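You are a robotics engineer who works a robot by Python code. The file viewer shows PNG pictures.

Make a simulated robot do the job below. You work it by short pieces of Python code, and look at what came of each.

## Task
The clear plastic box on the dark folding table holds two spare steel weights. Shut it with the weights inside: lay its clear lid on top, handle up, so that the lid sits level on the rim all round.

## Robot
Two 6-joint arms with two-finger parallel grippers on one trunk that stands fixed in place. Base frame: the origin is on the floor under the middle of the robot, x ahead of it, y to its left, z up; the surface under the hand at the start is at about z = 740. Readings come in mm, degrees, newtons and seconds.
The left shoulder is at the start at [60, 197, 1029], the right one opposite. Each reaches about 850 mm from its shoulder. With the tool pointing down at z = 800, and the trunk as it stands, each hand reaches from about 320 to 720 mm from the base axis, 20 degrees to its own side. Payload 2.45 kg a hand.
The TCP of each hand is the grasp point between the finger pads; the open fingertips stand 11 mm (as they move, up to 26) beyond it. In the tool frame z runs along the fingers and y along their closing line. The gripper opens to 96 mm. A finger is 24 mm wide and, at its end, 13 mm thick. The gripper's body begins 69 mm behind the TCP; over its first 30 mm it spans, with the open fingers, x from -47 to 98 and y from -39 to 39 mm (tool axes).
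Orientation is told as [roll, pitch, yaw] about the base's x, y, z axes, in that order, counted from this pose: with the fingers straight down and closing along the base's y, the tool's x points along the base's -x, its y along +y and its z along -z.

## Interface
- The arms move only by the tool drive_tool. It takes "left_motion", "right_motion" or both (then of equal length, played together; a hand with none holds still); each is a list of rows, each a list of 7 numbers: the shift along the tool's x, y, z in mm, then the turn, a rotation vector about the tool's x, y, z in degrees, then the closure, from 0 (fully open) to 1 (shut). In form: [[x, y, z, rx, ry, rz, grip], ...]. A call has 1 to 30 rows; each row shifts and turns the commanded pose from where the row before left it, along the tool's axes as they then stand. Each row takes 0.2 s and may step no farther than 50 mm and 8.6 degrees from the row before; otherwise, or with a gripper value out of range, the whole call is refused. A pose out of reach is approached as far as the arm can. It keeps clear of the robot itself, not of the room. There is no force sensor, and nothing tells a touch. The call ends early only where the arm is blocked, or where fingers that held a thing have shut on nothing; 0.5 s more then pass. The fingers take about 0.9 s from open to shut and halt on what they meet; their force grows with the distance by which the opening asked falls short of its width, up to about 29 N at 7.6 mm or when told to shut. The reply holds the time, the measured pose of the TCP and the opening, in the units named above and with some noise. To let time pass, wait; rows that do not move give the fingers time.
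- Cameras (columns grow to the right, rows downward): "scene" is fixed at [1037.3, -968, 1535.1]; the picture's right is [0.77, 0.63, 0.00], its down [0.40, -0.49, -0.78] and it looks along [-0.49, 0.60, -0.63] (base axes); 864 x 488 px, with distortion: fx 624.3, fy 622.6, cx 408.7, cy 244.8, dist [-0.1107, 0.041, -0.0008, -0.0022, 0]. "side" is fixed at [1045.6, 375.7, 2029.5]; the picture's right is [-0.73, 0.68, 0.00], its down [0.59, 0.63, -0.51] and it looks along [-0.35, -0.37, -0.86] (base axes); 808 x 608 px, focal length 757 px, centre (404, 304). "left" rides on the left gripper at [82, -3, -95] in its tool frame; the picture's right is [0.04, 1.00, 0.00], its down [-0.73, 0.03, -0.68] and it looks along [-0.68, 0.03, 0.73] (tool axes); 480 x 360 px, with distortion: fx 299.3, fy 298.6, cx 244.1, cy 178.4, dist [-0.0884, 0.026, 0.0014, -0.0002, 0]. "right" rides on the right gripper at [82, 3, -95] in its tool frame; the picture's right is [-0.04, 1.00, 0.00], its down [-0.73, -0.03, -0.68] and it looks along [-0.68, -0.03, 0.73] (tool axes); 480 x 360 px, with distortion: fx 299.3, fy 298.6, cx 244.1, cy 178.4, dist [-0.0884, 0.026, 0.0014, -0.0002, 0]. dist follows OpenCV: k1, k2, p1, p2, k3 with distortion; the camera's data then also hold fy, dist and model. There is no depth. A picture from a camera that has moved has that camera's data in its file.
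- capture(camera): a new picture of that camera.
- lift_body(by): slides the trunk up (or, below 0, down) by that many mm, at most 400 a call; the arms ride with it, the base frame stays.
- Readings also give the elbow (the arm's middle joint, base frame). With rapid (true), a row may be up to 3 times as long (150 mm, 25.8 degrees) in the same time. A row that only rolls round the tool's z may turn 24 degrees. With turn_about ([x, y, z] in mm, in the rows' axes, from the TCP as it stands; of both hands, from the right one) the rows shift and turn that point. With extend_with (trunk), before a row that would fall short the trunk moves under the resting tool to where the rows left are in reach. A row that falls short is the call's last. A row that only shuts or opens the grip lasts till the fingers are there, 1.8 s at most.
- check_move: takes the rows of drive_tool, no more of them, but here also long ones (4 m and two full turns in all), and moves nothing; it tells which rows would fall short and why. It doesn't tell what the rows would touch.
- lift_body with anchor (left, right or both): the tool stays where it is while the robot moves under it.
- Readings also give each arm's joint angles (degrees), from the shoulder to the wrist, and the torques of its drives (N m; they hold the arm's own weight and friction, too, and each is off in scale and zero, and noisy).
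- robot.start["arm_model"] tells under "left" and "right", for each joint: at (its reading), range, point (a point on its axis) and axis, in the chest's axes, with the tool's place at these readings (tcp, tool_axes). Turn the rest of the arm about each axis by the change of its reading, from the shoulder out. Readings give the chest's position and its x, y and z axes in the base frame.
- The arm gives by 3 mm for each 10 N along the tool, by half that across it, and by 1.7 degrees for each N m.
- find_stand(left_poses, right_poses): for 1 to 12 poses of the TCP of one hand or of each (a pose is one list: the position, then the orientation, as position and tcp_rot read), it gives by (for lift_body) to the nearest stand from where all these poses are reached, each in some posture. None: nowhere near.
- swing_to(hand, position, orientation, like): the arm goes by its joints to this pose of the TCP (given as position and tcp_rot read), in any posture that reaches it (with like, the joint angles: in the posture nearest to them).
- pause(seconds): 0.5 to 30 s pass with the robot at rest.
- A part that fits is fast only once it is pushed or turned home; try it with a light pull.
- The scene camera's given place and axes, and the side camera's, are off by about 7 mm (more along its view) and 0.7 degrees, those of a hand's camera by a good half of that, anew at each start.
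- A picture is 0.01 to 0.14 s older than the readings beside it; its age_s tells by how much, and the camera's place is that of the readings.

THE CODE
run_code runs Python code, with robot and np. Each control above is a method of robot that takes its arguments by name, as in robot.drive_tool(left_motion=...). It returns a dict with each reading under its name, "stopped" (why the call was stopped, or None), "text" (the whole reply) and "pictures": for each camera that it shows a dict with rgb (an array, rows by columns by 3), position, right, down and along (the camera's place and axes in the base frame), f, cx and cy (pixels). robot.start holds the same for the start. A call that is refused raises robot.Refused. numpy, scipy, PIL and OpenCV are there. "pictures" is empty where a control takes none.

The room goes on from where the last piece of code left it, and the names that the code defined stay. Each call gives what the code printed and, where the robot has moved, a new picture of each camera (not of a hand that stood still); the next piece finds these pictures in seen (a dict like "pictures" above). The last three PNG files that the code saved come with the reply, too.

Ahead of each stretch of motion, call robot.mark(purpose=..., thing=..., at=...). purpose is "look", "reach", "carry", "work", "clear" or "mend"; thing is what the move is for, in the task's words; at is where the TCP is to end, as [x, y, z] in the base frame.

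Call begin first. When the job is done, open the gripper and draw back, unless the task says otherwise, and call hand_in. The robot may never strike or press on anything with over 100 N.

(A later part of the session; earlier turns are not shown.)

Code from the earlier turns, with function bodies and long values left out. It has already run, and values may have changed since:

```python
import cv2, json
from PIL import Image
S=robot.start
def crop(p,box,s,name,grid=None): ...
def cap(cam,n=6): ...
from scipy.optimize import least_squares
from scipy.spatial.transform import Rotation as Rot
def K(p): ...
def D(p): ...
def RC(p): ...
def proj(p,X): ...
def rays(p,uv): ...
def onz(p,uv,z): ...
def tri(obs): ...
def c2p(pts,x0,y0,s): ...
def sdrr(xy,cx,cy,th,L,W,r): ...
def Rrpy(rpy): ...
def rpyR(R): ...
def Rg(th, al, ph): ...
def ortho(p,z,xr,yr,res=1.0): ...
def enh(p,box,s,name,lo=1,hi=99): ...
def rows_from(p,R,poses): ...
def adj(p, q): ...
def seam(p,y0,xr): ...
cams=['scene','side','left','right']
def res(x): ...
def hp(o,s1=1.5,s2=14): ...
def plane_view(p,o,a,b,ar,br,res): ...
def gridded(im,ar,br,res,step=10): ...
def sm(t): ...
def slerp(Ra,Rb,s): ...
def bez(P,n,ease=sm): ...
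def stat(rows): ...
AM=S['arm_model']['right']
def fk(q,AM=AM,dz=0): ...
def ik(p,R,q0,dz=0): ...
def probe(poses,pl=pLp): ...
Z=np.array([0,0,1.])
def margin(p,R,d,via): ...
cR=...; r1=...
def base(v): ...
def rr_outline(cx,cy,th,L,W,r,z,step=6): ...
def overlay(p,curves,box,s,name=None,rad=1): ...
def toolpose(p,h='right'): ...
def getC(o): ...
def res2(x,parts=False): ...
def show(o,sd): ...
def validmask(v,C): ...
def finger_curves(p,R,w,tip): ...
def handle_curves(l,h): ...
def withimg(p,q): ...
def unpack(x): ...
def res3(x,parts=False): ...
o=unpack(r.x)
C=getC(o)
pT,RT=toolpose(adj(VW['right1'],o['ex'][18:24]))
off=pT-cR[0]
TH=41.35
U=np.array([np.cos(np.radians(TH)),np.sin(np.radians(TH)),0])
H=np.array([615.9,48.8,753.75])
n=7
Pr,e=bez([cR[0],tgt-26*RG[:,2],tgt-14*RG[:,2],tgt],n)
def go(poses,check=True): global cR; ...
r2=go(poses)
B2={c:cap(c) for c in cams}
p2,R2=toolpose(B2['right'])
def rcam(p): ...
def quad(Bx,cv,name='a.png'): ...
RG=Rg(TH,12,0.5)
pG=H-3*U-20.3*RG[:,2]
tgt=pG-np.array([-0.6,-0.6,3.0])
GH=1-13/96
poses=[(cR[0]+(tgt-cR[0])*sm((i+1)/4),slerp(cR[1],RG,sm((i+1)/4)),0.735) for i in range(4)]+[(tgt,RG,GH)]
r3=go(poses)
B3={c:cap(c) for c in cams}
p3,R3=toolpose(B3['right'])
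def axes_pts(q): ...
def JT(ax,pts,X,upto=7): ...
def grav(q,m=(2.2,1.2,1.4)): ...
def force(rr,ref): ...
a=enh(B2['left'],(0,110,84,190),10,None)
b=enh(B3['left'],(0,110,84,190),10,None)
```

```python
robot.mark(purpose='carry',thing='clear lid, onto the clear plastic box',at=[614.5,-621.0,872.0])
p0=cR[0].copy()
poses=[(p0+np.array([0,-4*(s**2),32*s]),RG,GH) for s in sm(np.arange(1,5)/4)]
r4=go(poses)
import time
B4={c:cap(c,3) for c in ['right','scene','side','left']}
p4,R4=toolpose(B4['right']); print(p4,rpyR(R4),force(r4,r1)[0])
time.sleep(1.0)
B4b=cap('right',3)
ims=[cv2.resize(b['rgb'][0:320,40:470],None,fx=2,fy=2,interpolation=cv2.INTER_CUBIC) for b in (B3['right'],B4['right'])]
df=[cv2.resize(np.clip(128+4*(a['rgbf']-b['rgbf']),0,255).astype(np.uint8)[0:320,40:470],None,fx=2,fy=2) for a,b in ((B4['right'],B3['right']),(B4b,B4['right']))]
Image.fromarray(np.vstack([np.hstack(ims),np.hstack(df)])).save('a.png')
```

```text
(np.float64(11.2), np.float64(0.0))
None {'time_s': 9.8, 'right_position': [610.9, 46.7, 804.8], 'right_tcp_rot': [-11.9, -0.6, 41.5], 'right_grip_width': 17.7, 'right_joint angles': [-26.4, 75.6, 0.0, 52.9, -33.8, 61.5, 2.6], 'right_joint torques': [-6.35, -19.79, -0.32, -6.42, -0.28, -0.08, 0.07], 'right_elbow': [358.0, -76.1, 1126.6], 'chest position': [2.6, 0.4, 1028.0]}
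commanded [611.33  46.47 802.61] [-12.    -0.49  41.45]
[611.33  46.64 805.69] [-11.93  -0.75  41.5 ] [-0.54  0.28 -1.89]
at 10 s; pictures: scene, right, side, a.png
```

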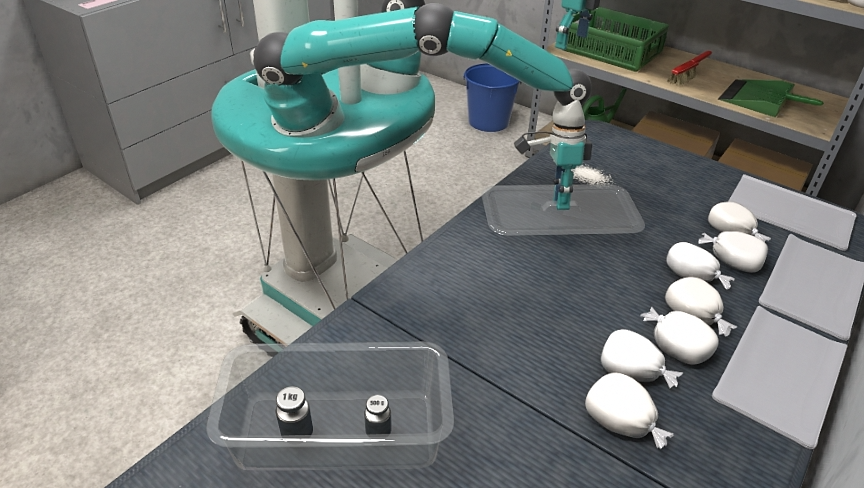

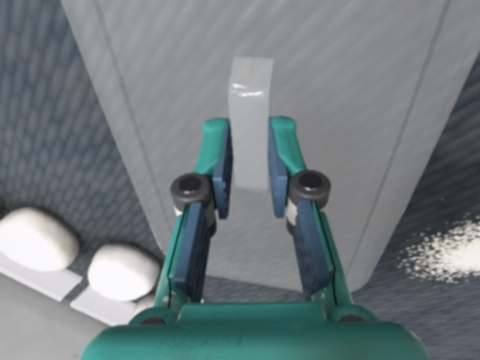

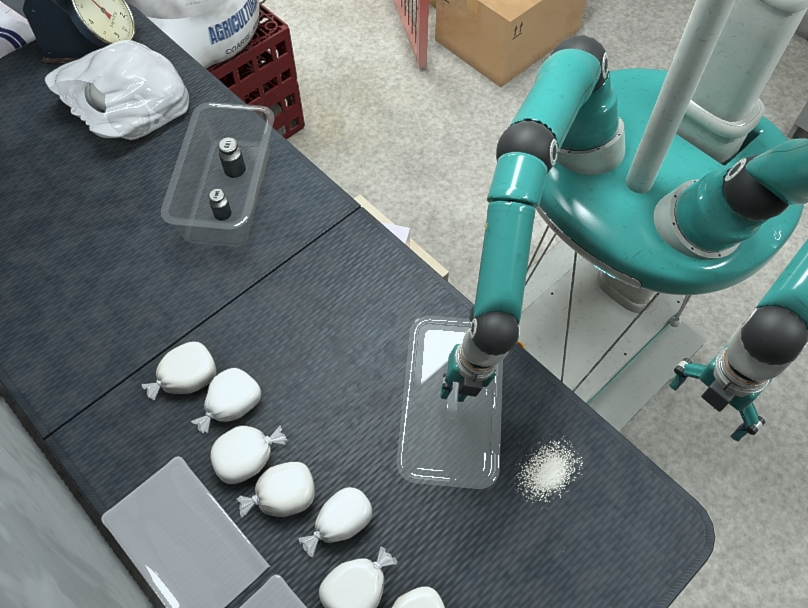

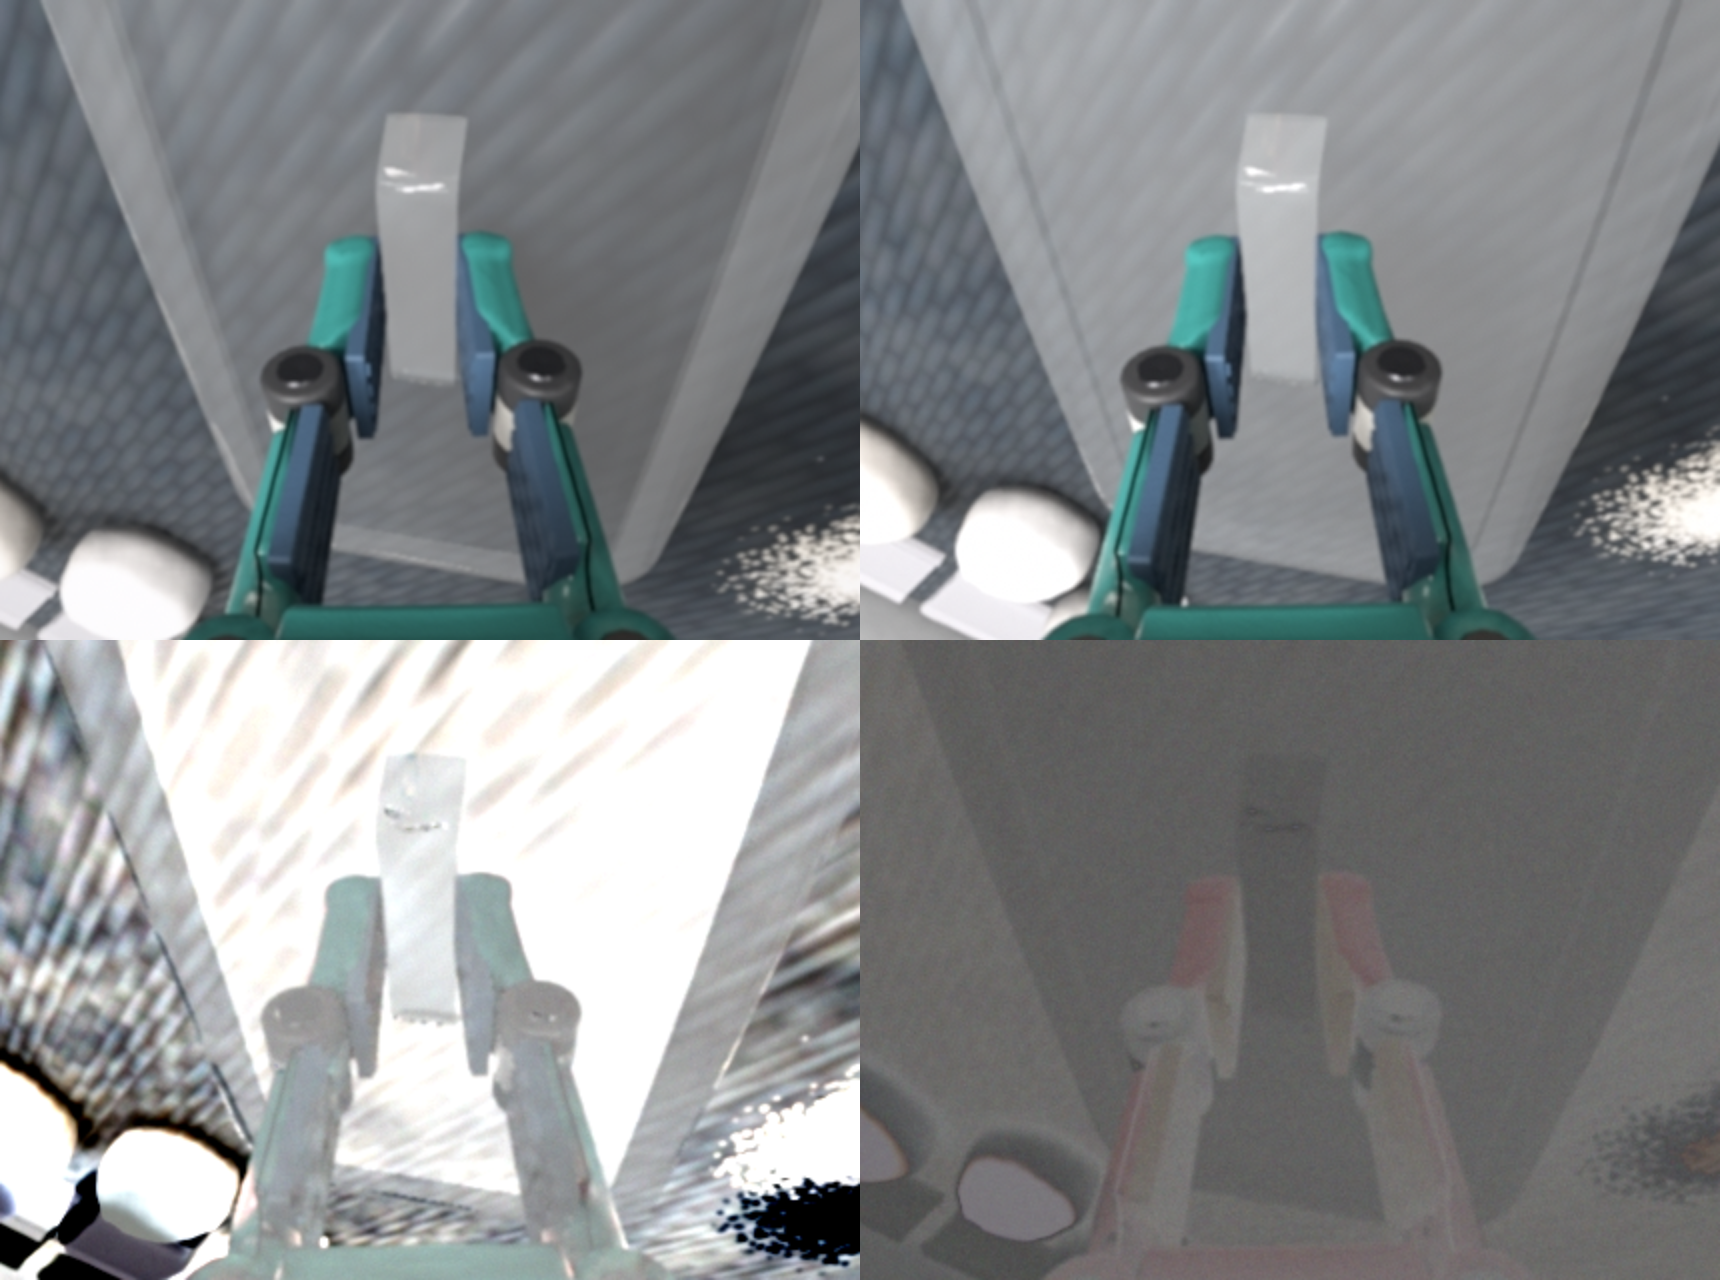

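```python
from scipy.ndimage import map_coordinates, gaussian_filter1d
def samp(p,X,img=None):
    uv=proj(p,X.reshape(-1,3)); g=p['rgbf'] if img is None else img
    if g.ndim==3: g=g[...,0]
    v=map_coordinates(g,[uv[:,1],uv[:,0]],order=1,cval=np.nan); return v.reshape(X.shape[:-1])
import matplotlib; matplotlib.use('Agg'); import matplotlib.pyplot as plt
def profiles(p,cen,R,L,W,side,rng,ds=np.arange(-28,10,.2)):
    u,v=R[:,0],R[:,1]
    n,t,h={'+u':(u,v,L/2),'-u':(-u,v,L/2),'+v':(v,u,W/2),'-v':(-v,u,W/2)}[side]
    s=np.arange(*rng,1.)
    X=cen+(h+ds)[:,None,None]*n+s[None,:,None]*t
    return ds,np.nanmean(samp(p,X),1)
Rb=Rot.from_euler('z',o['b'][2],degrees=True).as_matrix(); cb=np.r_[o['b'][:2],o['b'][6]]
Rl=Rot.from_euler('z',o['l'][2],degrees=True).as_matrix(); cl=np.r_[o['l'][:2],o['l'][6]]
fig,ax=plt.subplots(2,4,figsize=(18,10))
for j,s in enumerate(['+u','-u','+v','-v']):
    for c in ['scene','side','right']:
        rng=(-45,45) if 'u' in s else ((-120,-70) if c=='right' else (20,120))
        if c=='right' and s=='-u': rng=(25,50)
        ax[0,j].plot(*profiles(C[c],cb,Rb,325,176,s,rng),label=c)
    ax[0,j].set_title('box '+s);ax[0,j].grid();ax[0,j].legend()
    for c in ['scene','side','left','right1']:
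        rng=(-45,20) if 'u' in s else ((-20,25) if c=='right1' else (-20,110))
        if c=='left' and s=='+u': rng=(25,50)
        ax[1,j].plot(*profiles(C[c],cl,Rl,325,176,s,rng),label=c)
    ax[1,j].set_title('lid '+s);ax[1,j].grid();ax[1,j].legend()
plt.tight_layout();plt.savefig('a.png',dpi=90);plt.close()
```

```text
Traceback (most recent call last):
  File "code26", line 7, in <module>
    import matplotlib; matplotlib.use('Agg'); import matplotlib.pyplot as plt
    ^^^^^^^^^^^^^^^^^
ModuleNotFoundError: No module named 'matplotlib'
at 10 s; pictures: none, as the robot has not moved
```

```python
def profiles(p,cen,R,L,W,side,rng,ds=np.arange(-28,10,.2),img=None):
    u,v=R[:,0],R[:,1]
    n,t,h={'+u':(u,v,L/2),'-u':(-u,v,L/2),'+v':(v,u,W/2),'-v':(-v,u,W/2)}[side]
    s=np.arange(*rng,1.)
    X=cen+(h+ds)[:,None,None]*n+s[None,:,None]*t
    return ds,np.nanmean(samp(p,X,img),1)
def edges(ds,pr,k=4):
    g=gaussian_filter1d(np.nan_to_num(pr,nan=np.nanmean(pr)),2,order=1)/(ds[1]-ds[0]);a=np.abs(g)
    i=[j for j in range(1,len(a)-1) if a[j]>=a[j-1] and a[j]>a[j+1] and a[j]>.25*a.max()]
    i=sorted(sorted(i,key=lambda j:-a[j])[:k]); return [(round(float(ds[j]),1),int(g[j])) for j in i]
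Rb=Rot.from_euler('z',o['b'][2],degrees=True).as_matrix(); cb=np.r_[o['b'][:2],o['b'][6]]
Rl=Rot.from_euler('z',o['l'][2],degrees=True).as_matrix(); cl=np.r_[o['l'][:2],o['l'][6]]
import warnings; warnings.simplefilter('ignore')
for s in ['+u','-u','+v','-v']:
    for c in ['scene','side','right']:
        rng=(-45,45) if 'u' in s else ((-110,-70) if c=='right' else (20,120))
        if c=='right' and s=='-u': rng=(35,52)
        if c=='right' and s=='-v': rng=(-80,0)
        print('box',s,c,edges(*profiles(C[c],cb,Rb,325,176,s,rng)))
for s in ['+u','-u','+v','-v']:
    for c in ['scene','left','right1']:
        rng=(-45,20) if 'u' in s else ((-20,25) if c=='right1' else (-20,110))
        if c=='left' and s=='+u': rng=(35,52)
        print('lid',s,c,edges(*profiles(C[c],cl,Rl,325,176,s,rng)))
ims=[gridded(plane_view(C[c],cb,Rb[:,0],Rb[:,1],(-180,180),(-105,105),.4),(-180,180),(-105,105),.4,50) for c in ['scene','side','right']]
ims+=[gridded(plane_view(C[c],cl,Rl[:,0],Rl[:,1],(-180,180),(-105,105),.4),(-180,180),(-105,105),.4,50) for c in ['scene','side','right1']]
Image.fromarray(np.hstack([np.vstack(ims[:3]),np.vstack(ims[3:])])).save('a.png')
```

```text
box +u scene [(-15.8, 9), (-0.6, -20)]
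box +u side [(-20.6, 3), (-17.6, 6), (-13.2, 3), (-0.2, -10)]
box +u right [(-16.4, 6), (-0.4, -9)]
box -u scene [(-14.0, 17), (2.4, 5)]
box -u side [(-10.8, 24), (-4.0, -20)]
box -u right [(-15.0, 20), (-2.4, -33)]
box +v scene [(-16.2, 10), (-12.4, 20), (-10.0, -26), (-0.4, -9)]
box +v side [(-18.8, 6), (-16.4, 5), (-2.4, -10), (5.6, -4)]
box +v right [(-17.6, 6), (-12.6, 6), (-6.4, 10), (-1.2, -16)]
box -v scene [(-16.4, 13), (-9.8, 36), (-5.6, -34), (0.8, -16)]
box -v side [(-12.6, 9), (2.6, -13)]
box -v right [(-16.0, 3), (1.2, -7)]
lid +u scene [(-19.2, 4), (0.2, -11)]
lid +u left [(-21.0, 5), (-0.0, -13)]
lid +u right1 [(-22.6, 4), (0.6, -9)]
lid -u scene [(-16.0, 6), (-0.0, -13)]
lid -u left [(-16.2, 11), (-6.8, 36), (-4.2, -37), (-0.2, -24)]
lid -u right1 []
lid +v scene [(-23.0, 1), (-20.4, 1), (-17.8, 2), (1.0, -5)]
lid +v left [(-16.6, 9), (-0.2, -24)]
lid +v right1 [(-16.4, 9), (-0.0, -37)]
lid -v scene [(-15.8, 3), (0.2, -10)]
lid -v left [(-17.0, 7), (0.2, -18)]
lid -v right1 [(-16.2, 6), (0.8, -24)]
at 10 s; pictures: a.png
```

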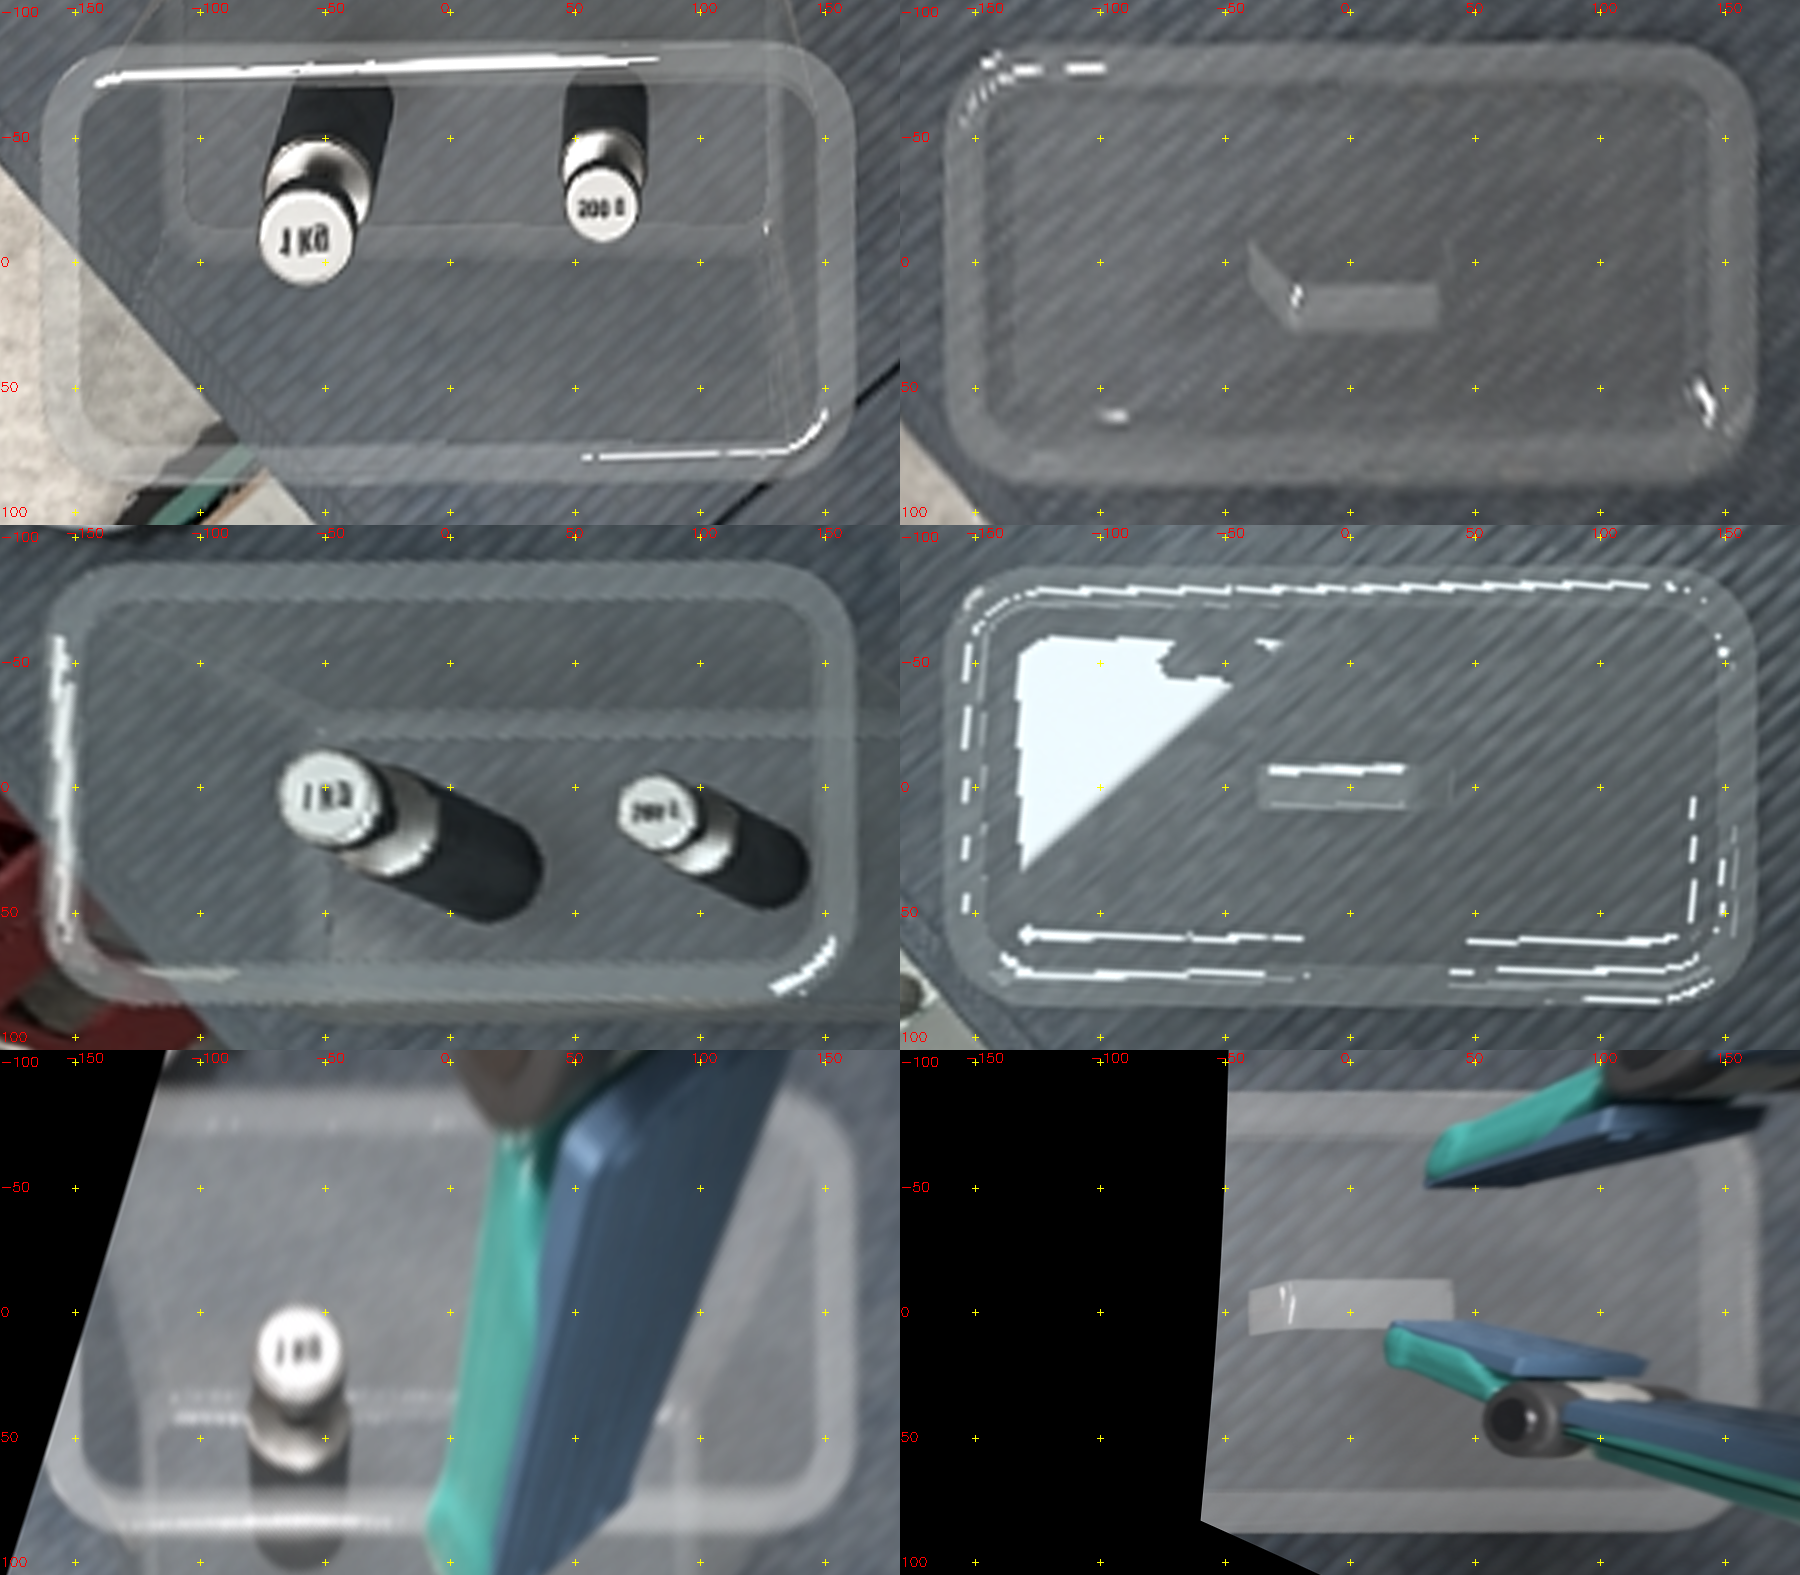

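```python
LO,LN=rr_outline(0,0,0,325,176.3,34.7,0,7)
def find_edges(p,cen,R,O=LO,N=LN,rng=3.5,pol=-1,thr=2.5,sel=None):
    X=O@R.T+cen;Nw=N@R.T;T=np.cross(R[:,2],Nw);ds=np.arange(-rng-3,rng+3.01,.2)
    Pp=X[:,None,None]+ds[None,:,None,None]*Nw[:,None,None]+np.arange(-4,4.1,1)[None,None,:,None]*T[:,None,None]
    c=(X-p['position'])@RC(p); vis=(c[:,2]>0)&(np.hypot(c[:,0],c[:,1])<1.2*c[:,2])
    pr=samp(p,Pp).mean(2); gr=samp(p,Pp,p['rgbf'][...,1]-p['rgbf'][...,0]).max((1,2)); out=[];idx=[]
    for i in range(len(X)):
        if sel is not None and not sel[i]: continue
        if not vis[i] or np.isnan(pr[i]).any() or pr[i].max()>185 or pr[i].min()<30 or gr[i]>25: continue
        g=pol*gaussian_filter1d(pr[i],3,order=1)/.2; j=15+g[15:-15].argmax()
        if j in(15,len(ds)-16) or g[j]<thr: continue
        w=np.clip(g[j-8:j+9]-.6*g[j],0,None); d=(w*ds[j-8:j+9]).sum()/w.sum()
        out.append(X[i]+d*Nw[i]);idx.append(i)
    return proj(p,np.array(out)) if out else np.zeros((0,2))
def local(p,uv,cen,R):
    d=rays(p,uv)@R;q=(p['position']-cen)@R; return q+d*(-q[2]/d[:,2])[:,None]
def fit_pose(views,cen,R,it=2,pri=(30,30,30,10,10,10),dims=(325,176.3,34.7),**kw):
    c0,R0_=cen,R
    for _ in range(it):
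        E=[find_edges(p,cen,R,**kw) for p in views]
        def f(q,sp=False):
            c=c0+R0_@q[:3];Q=R0_@Rot.from_rotvec(q[3:],degrees=True).as_matrix()
            r=[sdrr(local(p,e,c,Q),0,0,0,*dims) for p,e in zip(views,E) if len(e)]
            return r if sp else np.concatenate(r+[q/np.array(pri)])
        r=least_squares(f,np.zeros(6),loss='soft_l1',f_scale=.6);q=r.x
        cen=c0+R0_@q[:3];R=R0_@Rot.from_rotvec(q[3:],degrees=True).as_matrix()
    print('  d',q,'n',[len(e) for e in E],'mad',[round(float(np.median(np.abs(a))),2) for a in f(q,True)])
    return cen,R,E
def views_of(Bx,which=('scene','side','left','right')):
    m={'scene':'scene','side':'side','left':'left1'}
    return [rcam(Bx[c]) if c=='right' else withimg(C[m[c]],Bx[c]) for c in which]
flat=(30,30,.01,.001,.001,10)
print('state2');c2_,R2_,_=fit_pose(views_of(B2),cl,Rl,pri=flat)
print('state3');c3_,R3_,_=fit_pose(views_of(B3),cl,Rl,pri=flat)
tl=R3.T@(c3_-p3);Rtl=R3.T@R3_;print(tl)
print('state4');c4_,R4_,_=fit_pose(views_of(B4),p4+R4@tl,R4@Rtl); print(R4.T@(c4_-p4),Rot.from_matrix(R4_).as_euler('xyz',degrees=True))
print('box');cb2,Rb2,_=fit_pose([C['scene'],C['side'],C['right']],cb,Rb,pri=(30,30,30,.001,.001,10)); print(cb2,Rot.from_matrix(Rb2).as_euler('xyz',degrees=True))
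tl=(tl+R4.T@(c4_-p4))/2
def lid_target(cb,Rb,th,up):
    Rt=Rb@Rot.from_euler('x',-th,degrees=True).as_matrix(); piv=cb+88*Rb[:,1]
    return piv-88*Rt[:,1]+up*Z,Rt
def tool_for(c,R): Q=R@Rtl.T; return c-Q@tl,Q
pH,RH=tool_for(*lid_target(cb2,Rb2,9.5,12)); print(pH,rpyR(RH),np.linalg.norm(pH-221.6*RH[:,2]-[62,-197,1029.6]))
off=np.array([-0.2,0.1,2.3]); Roff=cR[1].T@R4
n=24
tg=pH-off;RHc=RH@Roff.T
Pr,e=bez([cR[0],cR[0]+[-5,-110,130],tg+[-25,170,55],tg],n)
posesC=[(Pr[i],slerp(cR[1],RHc,sm((i-5)/15)),GH) for i in range(n)]
for i,(p,R,g) in enumerate(posesC):
    X=LO@(R@Rtl).T+p+off+R@tl; ins=sdrr(X,*o['b'][:6])<15
    if ins.any(): print(i,p.round(0),'clear',(X[ins,2].min()-cb2[2]).round(0),np.linalg.norm(p+off-221.6*R[:,2]-[62,-197,1029.6]).round(0))
rows=rows_from(*cR,posesC);print(stat(rows),robot.check_move(right_motion=rows)['text'])
```

```text
state2
  d [ 0.18 -0.66  0.01 -0.   -0.   -0.23] n [133, 106, 30, 61] mad [0.55, 0.35, 0.57, 0.5]
state3
  d [ 0.38  0.08  0.01  0.   -0.    0.26] n [131, 105, 29, 66] mad [0.5, 0.52, 0.56, 0.37]
[-1.95  2.02 33.56]
state4
  d [ 0.2  -0.15 -0.38  0.07 -0.01 -0.11] n [115, 109, 28, 66] mad [0.75, 0.41, 0.63, 0.7]
[-2.15  1.95 33.96] [ 0.03 -0.07 41.45]
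box
  d [-0.58 -1.06  0.55 -0.    0.   -0.1 ] n [104, 119, 63] mad [0.56, 0.96, 0.54]
[ 619.49 -627.3   837.44] [-0.    0.   41.14]
[ 609.97 -620.12  896.09] [-21.38  -0.69  41.2 ] 617.0127146683285
14 [ 598. -403.  923.] clear 64.0 524.0
15 [ 599. -442.  922.] clear 61.0 535.0
16 [ 600. -480.  919.] clear 55.0 547.0
17 [ 601. -514.  916.] clear 47.0 560.0
18 [ 603. -544.  911.] clear 39.0 573.0
19 [ 605. -571.  907.] clear 30.0 587.0
20 [ 607. -592.  902.] clear 22.0 599.0
21 [ 608. -607.  898.] clear 15.0 608.0
22 [ 610. -617.  895.] clear 12.0 615.0
23 [ 610. -620.  894.] clear 11.0 617.0
(np.float64(43.5), np.float64(0.9)) every row is in reach
at 10 s; pictures: scene, side
```

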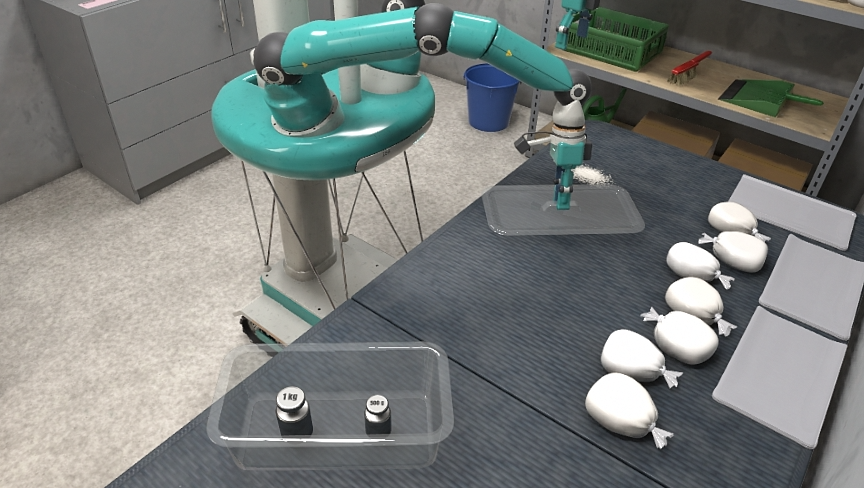

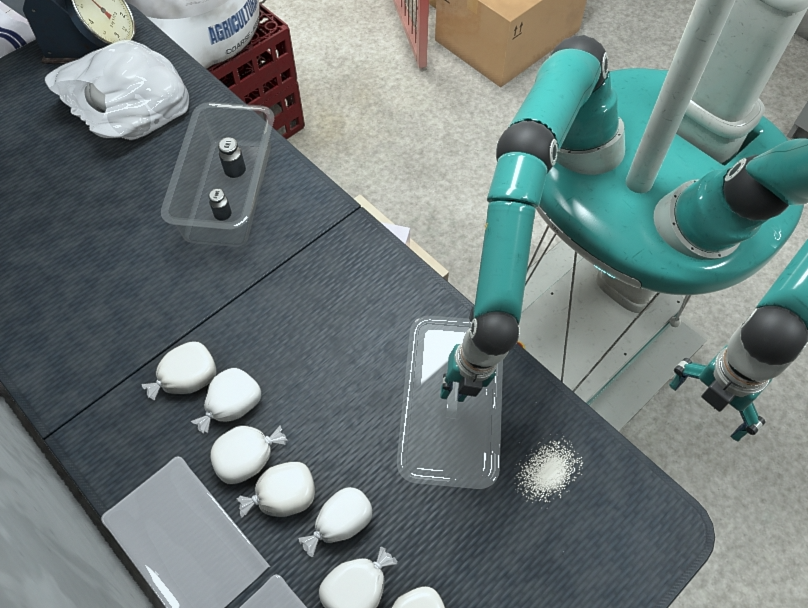

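```python
pH,RH=tool_for(*lid_target(cb2,Rb2,9.5,15)); tg=pH-off;RHc=RH@Roff.T
Pr,e=bez([cR[0],cR[0]+[-5,-110,130],tg+[-22,170,50],tg],n)
posesC=[(Pr[i],slerp(cR[1],RHc,sm((i-5)/15)),GH) for i in range(n)]
robot.mark(purpose='carry',thing='clear lid, onto the clear plastic box',at=[611.5,-622.0,872.0])
r5=go(posesC)
B5={c:cap(c,5) for c in ['right','scene','side']}
p5,R5=toolpose(B5['right']); print(p5,rpyR(R5),pH,rpyR(RH),force(r5,r4)[0])
cvs=[(LO@(R5@Rtl).T+p5+R5@tl,(255,0,0)),(LO@Rb2.T+cb2,(0,255,0))]
vs=views_of(B5,('scene','side','right'))
overlay(vs[0],cvs,(190,300,470,488),6,'a.png',1);overlay(vs[1],cvs,(140,70,300,250),7,'b.png',1);overlay(vs[2],cvs,(0,0,480,330),4,'c.png',2);
```

```text
(np.float64(43.5), np.float64(0.9))
None {'time_s': 15.1, 'right_position': [609.7, -620.3, 898.3], 'right_tcp_rot': [-21.3, -0.3, 41.4], 'right_grip_width': 17.7, 'right_joint angles': [32.4, 58.9, 0.0, 27.2, -23.3, 62.8, -71.3], 'right_joint torques': [-6.27, -20.81, -0.38, -7.29, -0.14, -0.82, 0.09], 'right_elbow': [315.7, -400.2, 1106.3], 'chest position': [2.6, 0.1, 1028.1]}
commanded [ 610.17 -620.22  896.79] [-21.45  -0.44  41.11]
[ 610.96 -621.08  898.32] [-21.17  -0.33  41.28] [ 609.97 -620.12  899.09] [-21.38  -0.69  41.2 ] [-1.18  0.5   0.36]
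at 15 s; pictures: scene, right, side, a.png, b.png, c.png
```

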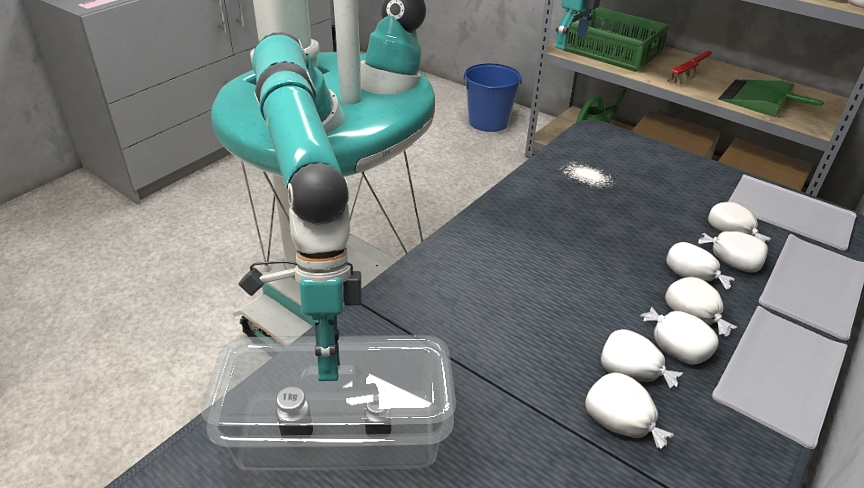

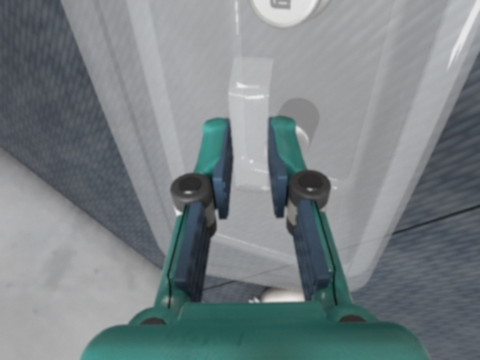

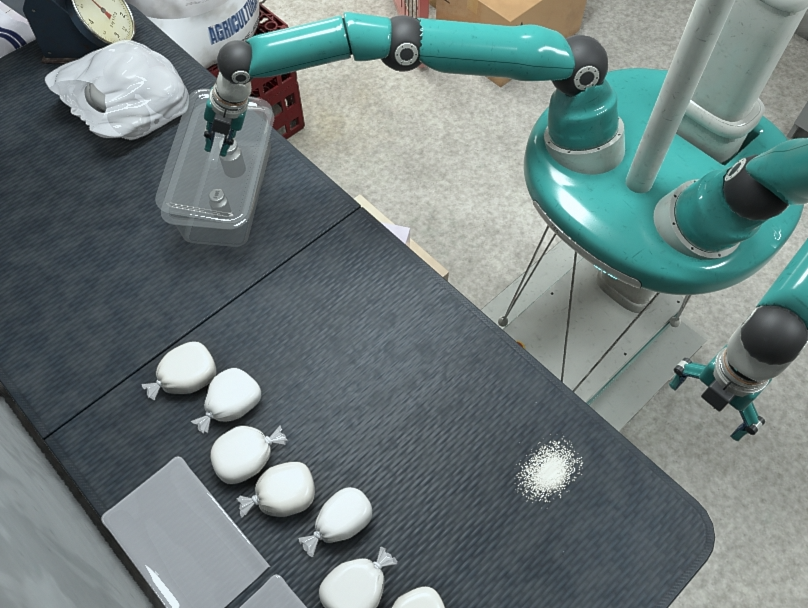

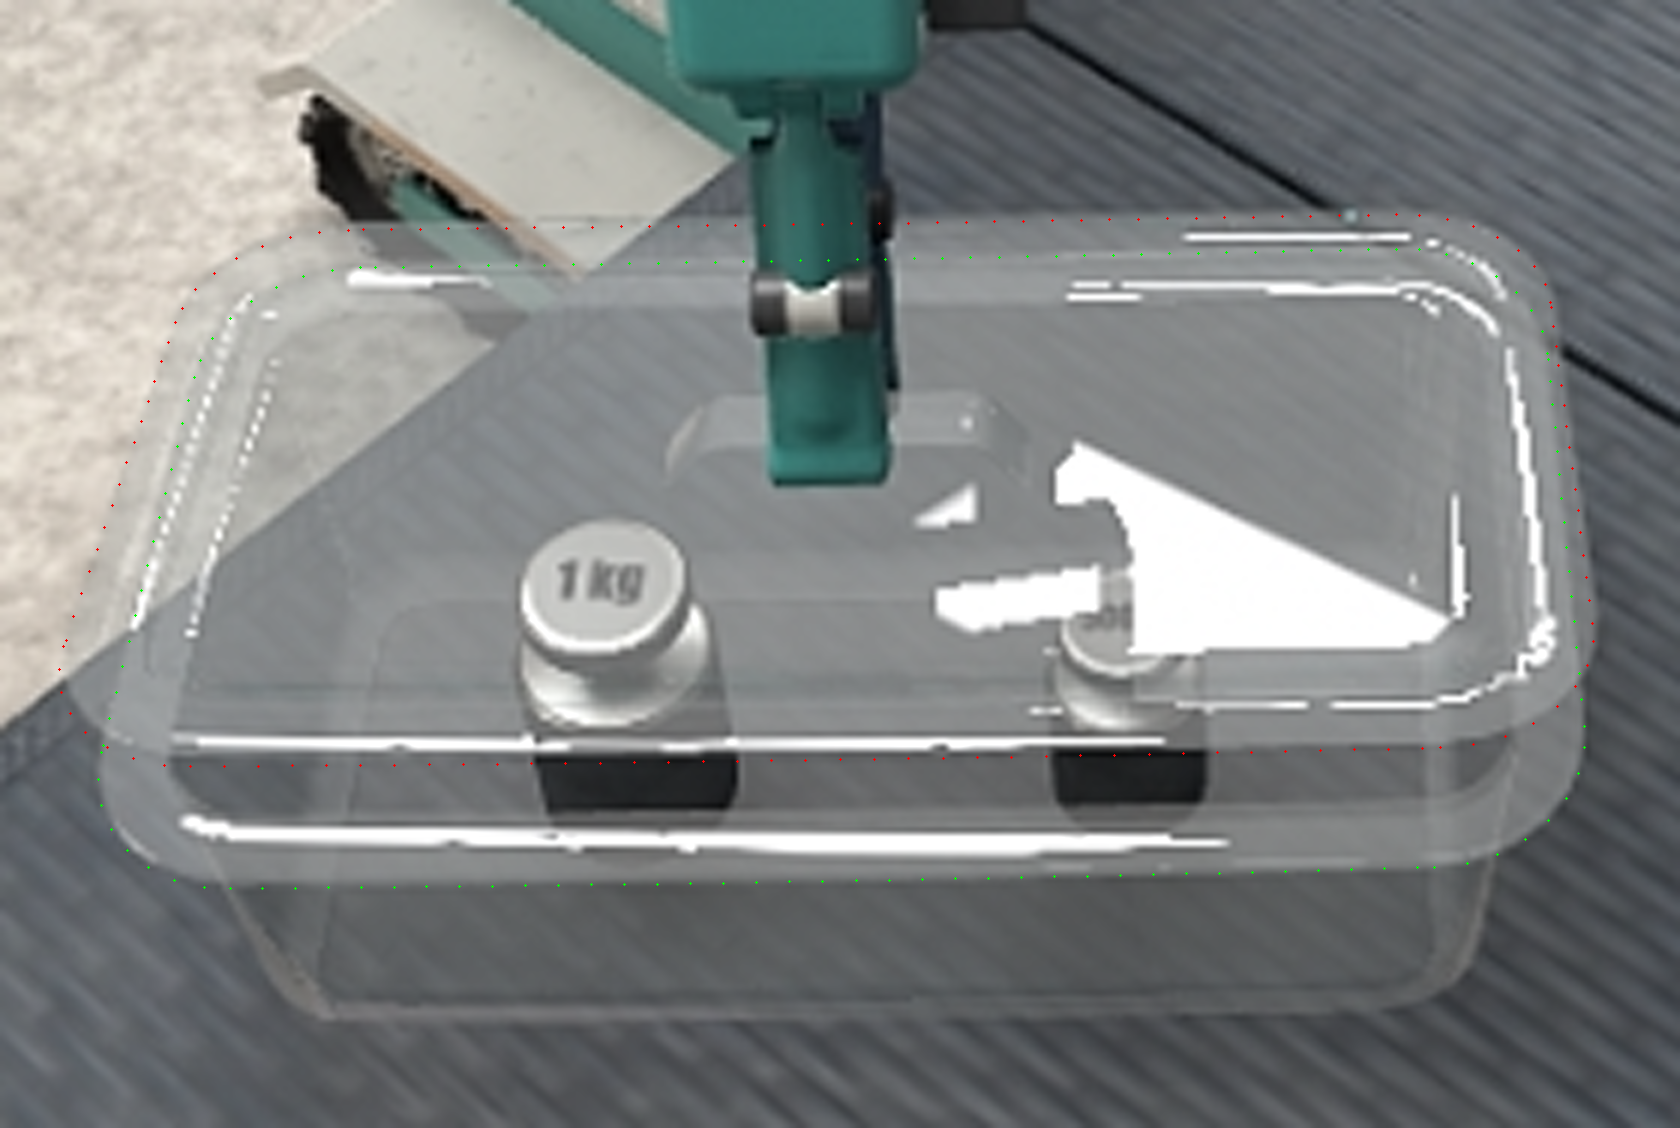

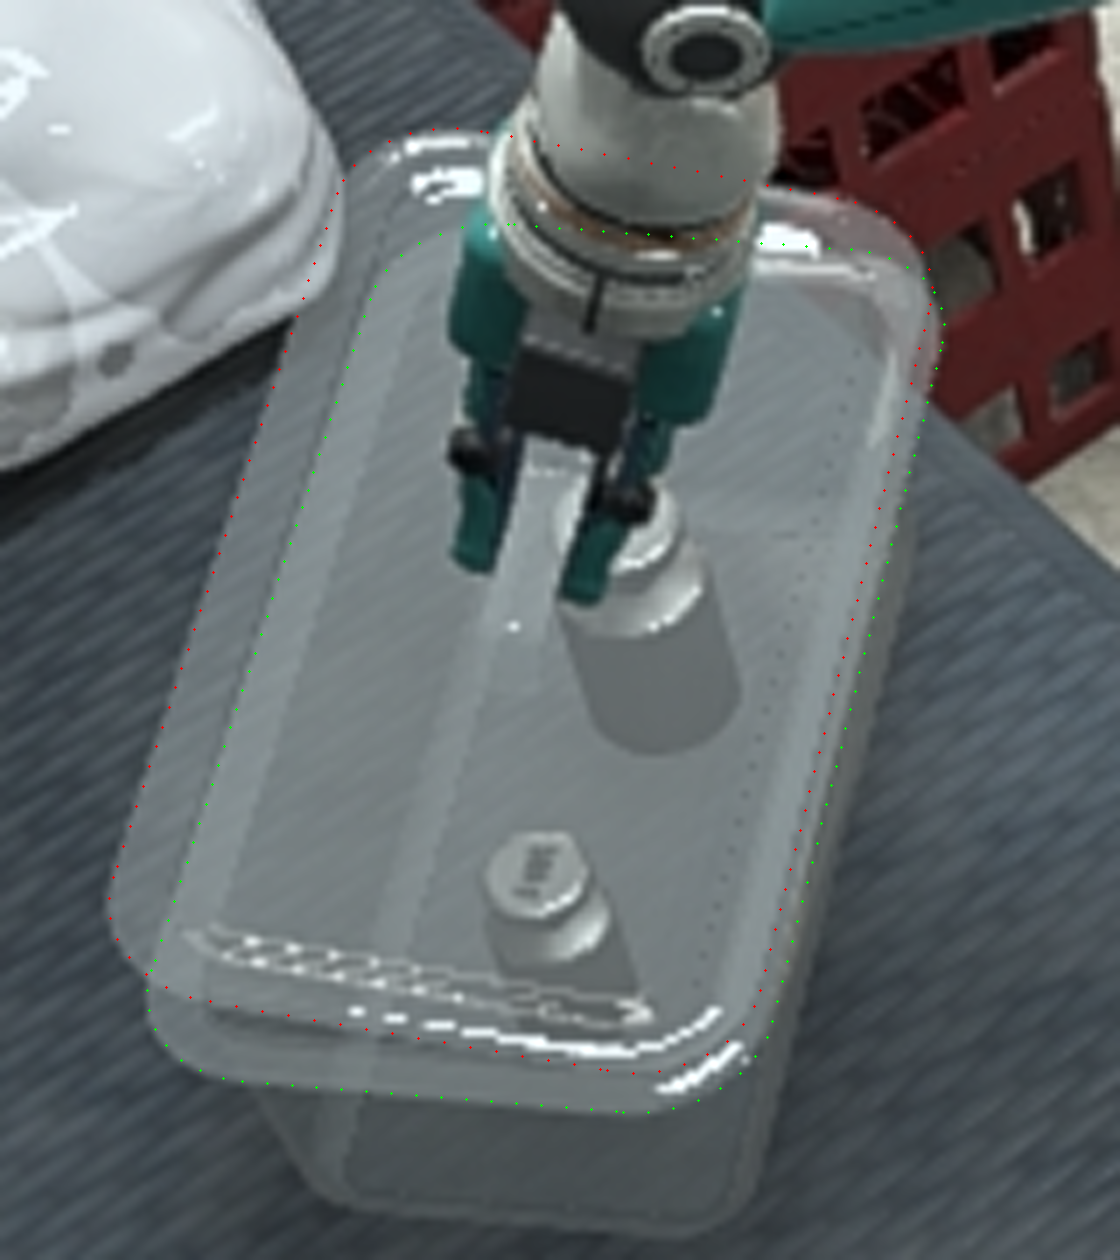

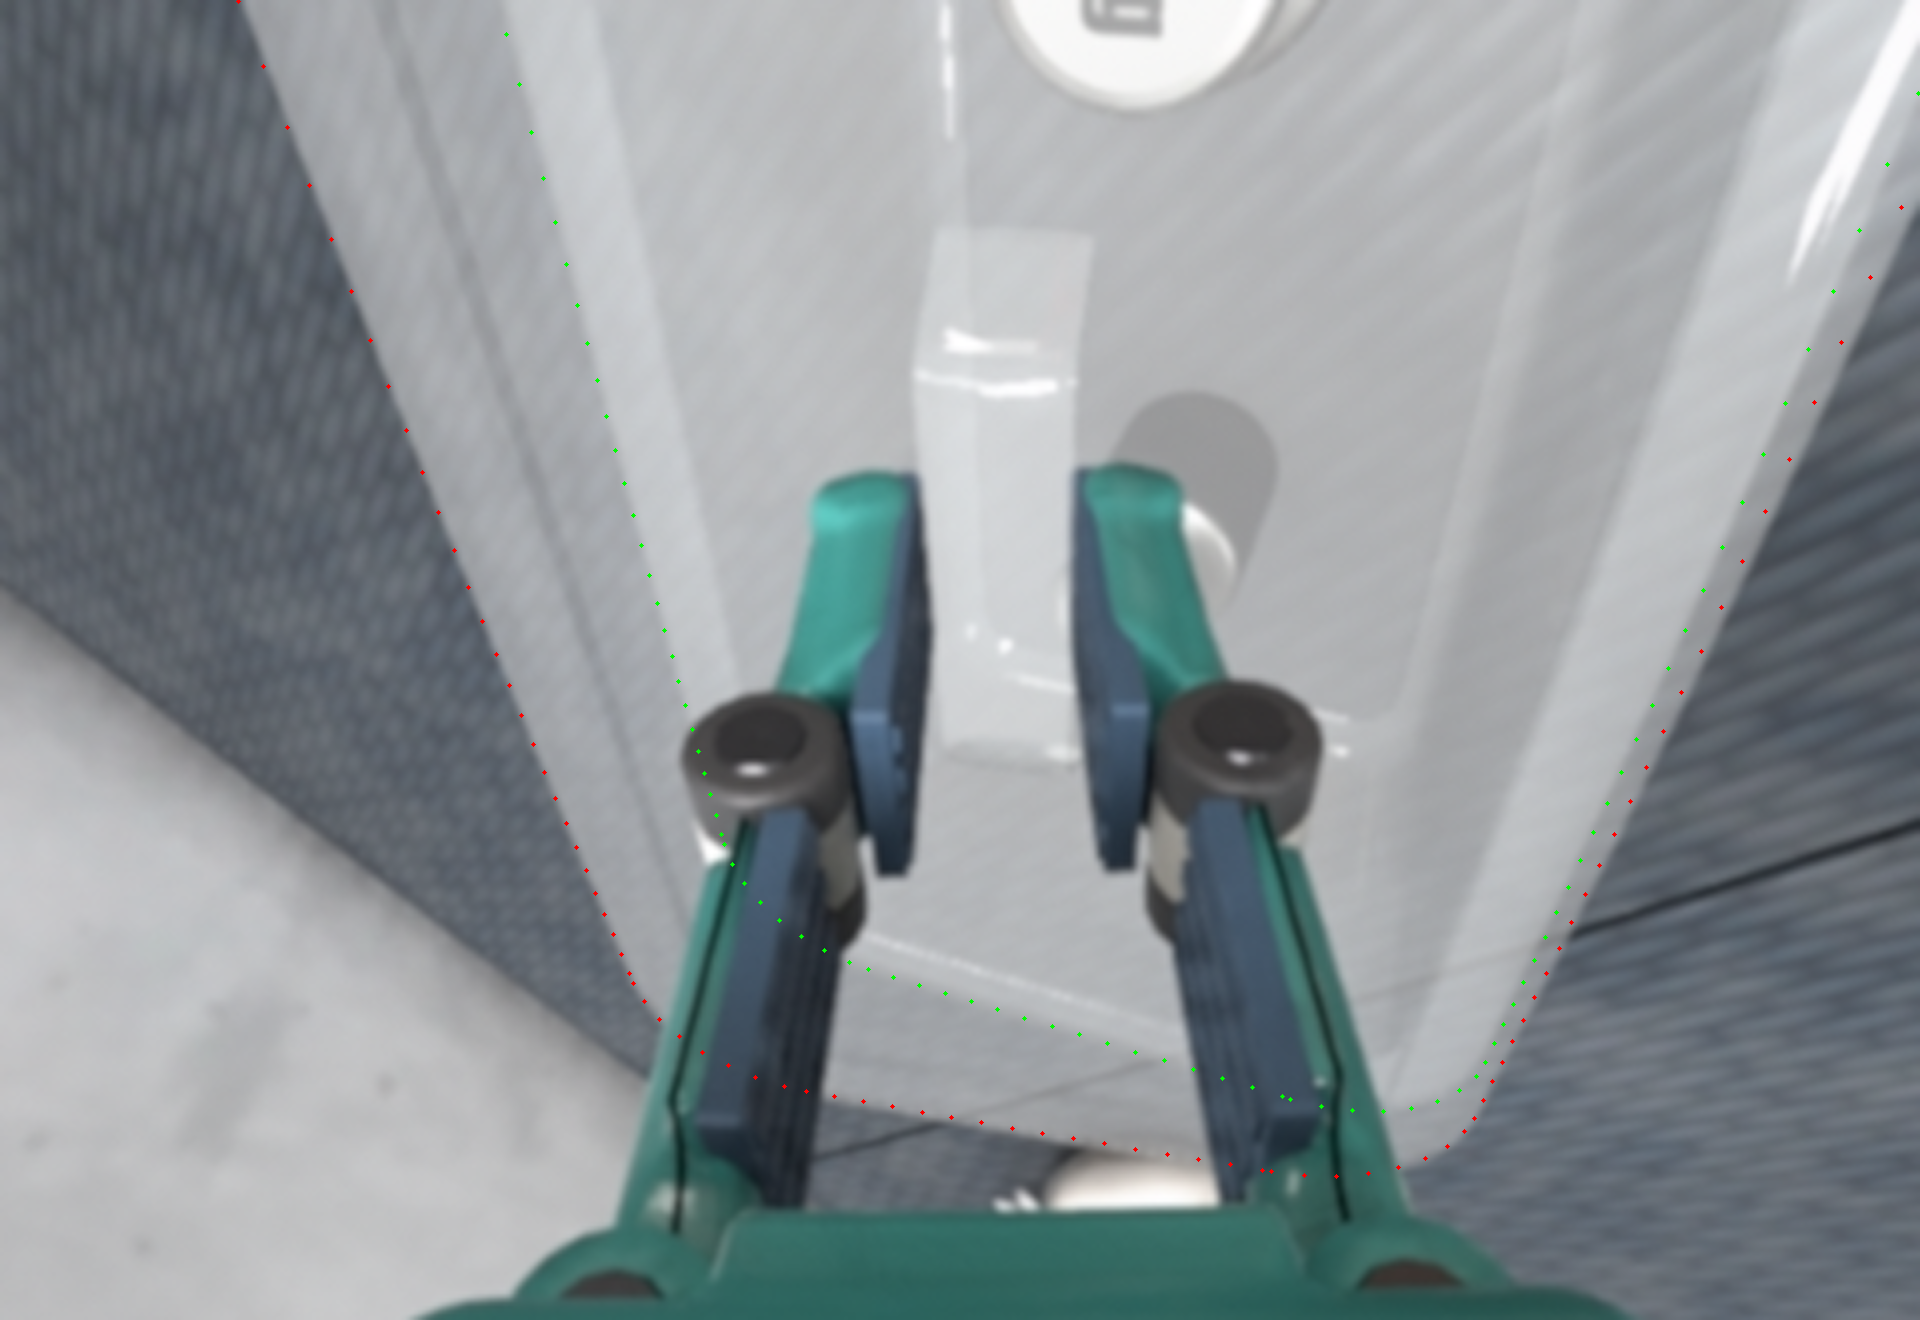

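```python
def dim(p,k=.75): p=dict(p);p['rgbf']=p['rgbf']*k;return p
vs=views_of(B5,('scene','side','right')); vs[2]=dim(vs[2])
cL5,RL5=p5+R5@tl,R5@Rtl
c5,Q5,El=fit_pose(vs,cL5,RL5)
vb=[C['scene'],C['side'],vs[2]]
cb5,Qb5,Eb=fit_pose(vb,cb2,Rb2,pri=(30,30,30,.001,.001,10),thr=1.5,rng=2.5)
def joint(vs,El,vb,Eb,cL,RL,cb,Rb,lab=''):
    def f(q,sp=False):
        c=cL+Rb@q[:3];Q=RL@Rot.from_rotvec(q[3:6],degrees=True).as_matrix()
        b=cb+Rb@q[6:9];Qb=Rb@Rot.from_rotvec([0,0,q[9]],degrees=True).as_matrix()
        r=[]
        for i in range(len(vs)):
            k=q[10+6*i:16+6*i]
            r.append(sdrr(local(adj(vs[i],k),El[i],c,Q),0,0,0,325+q[-4],176.3+q[-3],34.7)/2)
            r.append(sdrr(local(adj(vb[i],k),Eb[i],b,Qb),0,0,0,325+q[-2],176.3+q[-1],34.7)/2)
        if sp: return c,Q,b,Qb,r
        return np.concatenate(r+[q[:6]/[1,1,1,.2,.2,.2],q[6:10]/[3,3,3,.5],q[10:-4]/([2,2,3,.1,.1,.1]*2+[.7,.7,.7,.1,.1,.1])[:6*len(vs)],q[-4:]/1])
    r=least_squares(f,np.zeros(14+6*len(vs)),loss='soft_l1',f_scale=.4);c,Q,b,Qb,rr=f(r.x,True)
    print(lab,r.x[:10],r.x[-4:],[round(float(2*np.median(np.abs(a))),2) for a in rr])
    print('   lid in box frame: centre',Qb.T@(c-b),'near edge',Qb.T@(c+88*Q[:,1]-b),'rot',Rot.from_matrix(Qb.T@Q).as_euler('xyz',degrees=True))
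    return c,Q,b,Qb
J5=joint(vs,El,vb,Eb,cL5,RL5,cb2,Rb2)
print('simple',Qb5.T@(c5+88*Q5[:,1]-cb5),Rot.from_matrix(Qb5.T@Q5).as_euler('xyz',degrees=True))
print('kin',Rb2.T@(cL5+88*RL5[:,1]-cb2),Rot.from_matrix(Rb2.T@RL5).as_euler('xyz',degrees=True))
for i,(bx,s,nm) in enumerate([((190,320,470,470),6,'a.png'),((140,70,300,250),6,'b.png'),((0,0,480,330),3,'c.png')]):
    overlay(vs[i],[(El[i],(255,0,0)),(Eb[i],(0,255,0))],bx,s,nm,2)
```

```text
d [ 1.05 -0.1   1.11  0.34  0.08 -0.02] n [71, 79, 64] mad [0.48, 0.69, 0.36]
  d [ 0.31 -0.25  0.6  -0.    0.   -0.17] n [114, 117, 52] mad [0.46, 0.56, 0.53]
 [ 1.04  0.46  0.35  0.04  0.04 -0.08  0.18 -0.04 -0.67 -0.17] [-0.18 -0.4   0.01 -0.18] [0.27, 0.22, 0.21, 0.22, 0.12, 0.2]
   lid in box frame: centre [ 0.78  0.46 29.73] near edge [ 0.44 87.32 15.58] rot [-9.25  0.39  0.17]
simple [ 0.24 87.22 15.52] [-8.95  0.44  0.21]
kin [-0.29 86.81 14.5 ] [-9.29  0.36  0.08]
at 15 s; pictures: a.png, b.png, c.png
```

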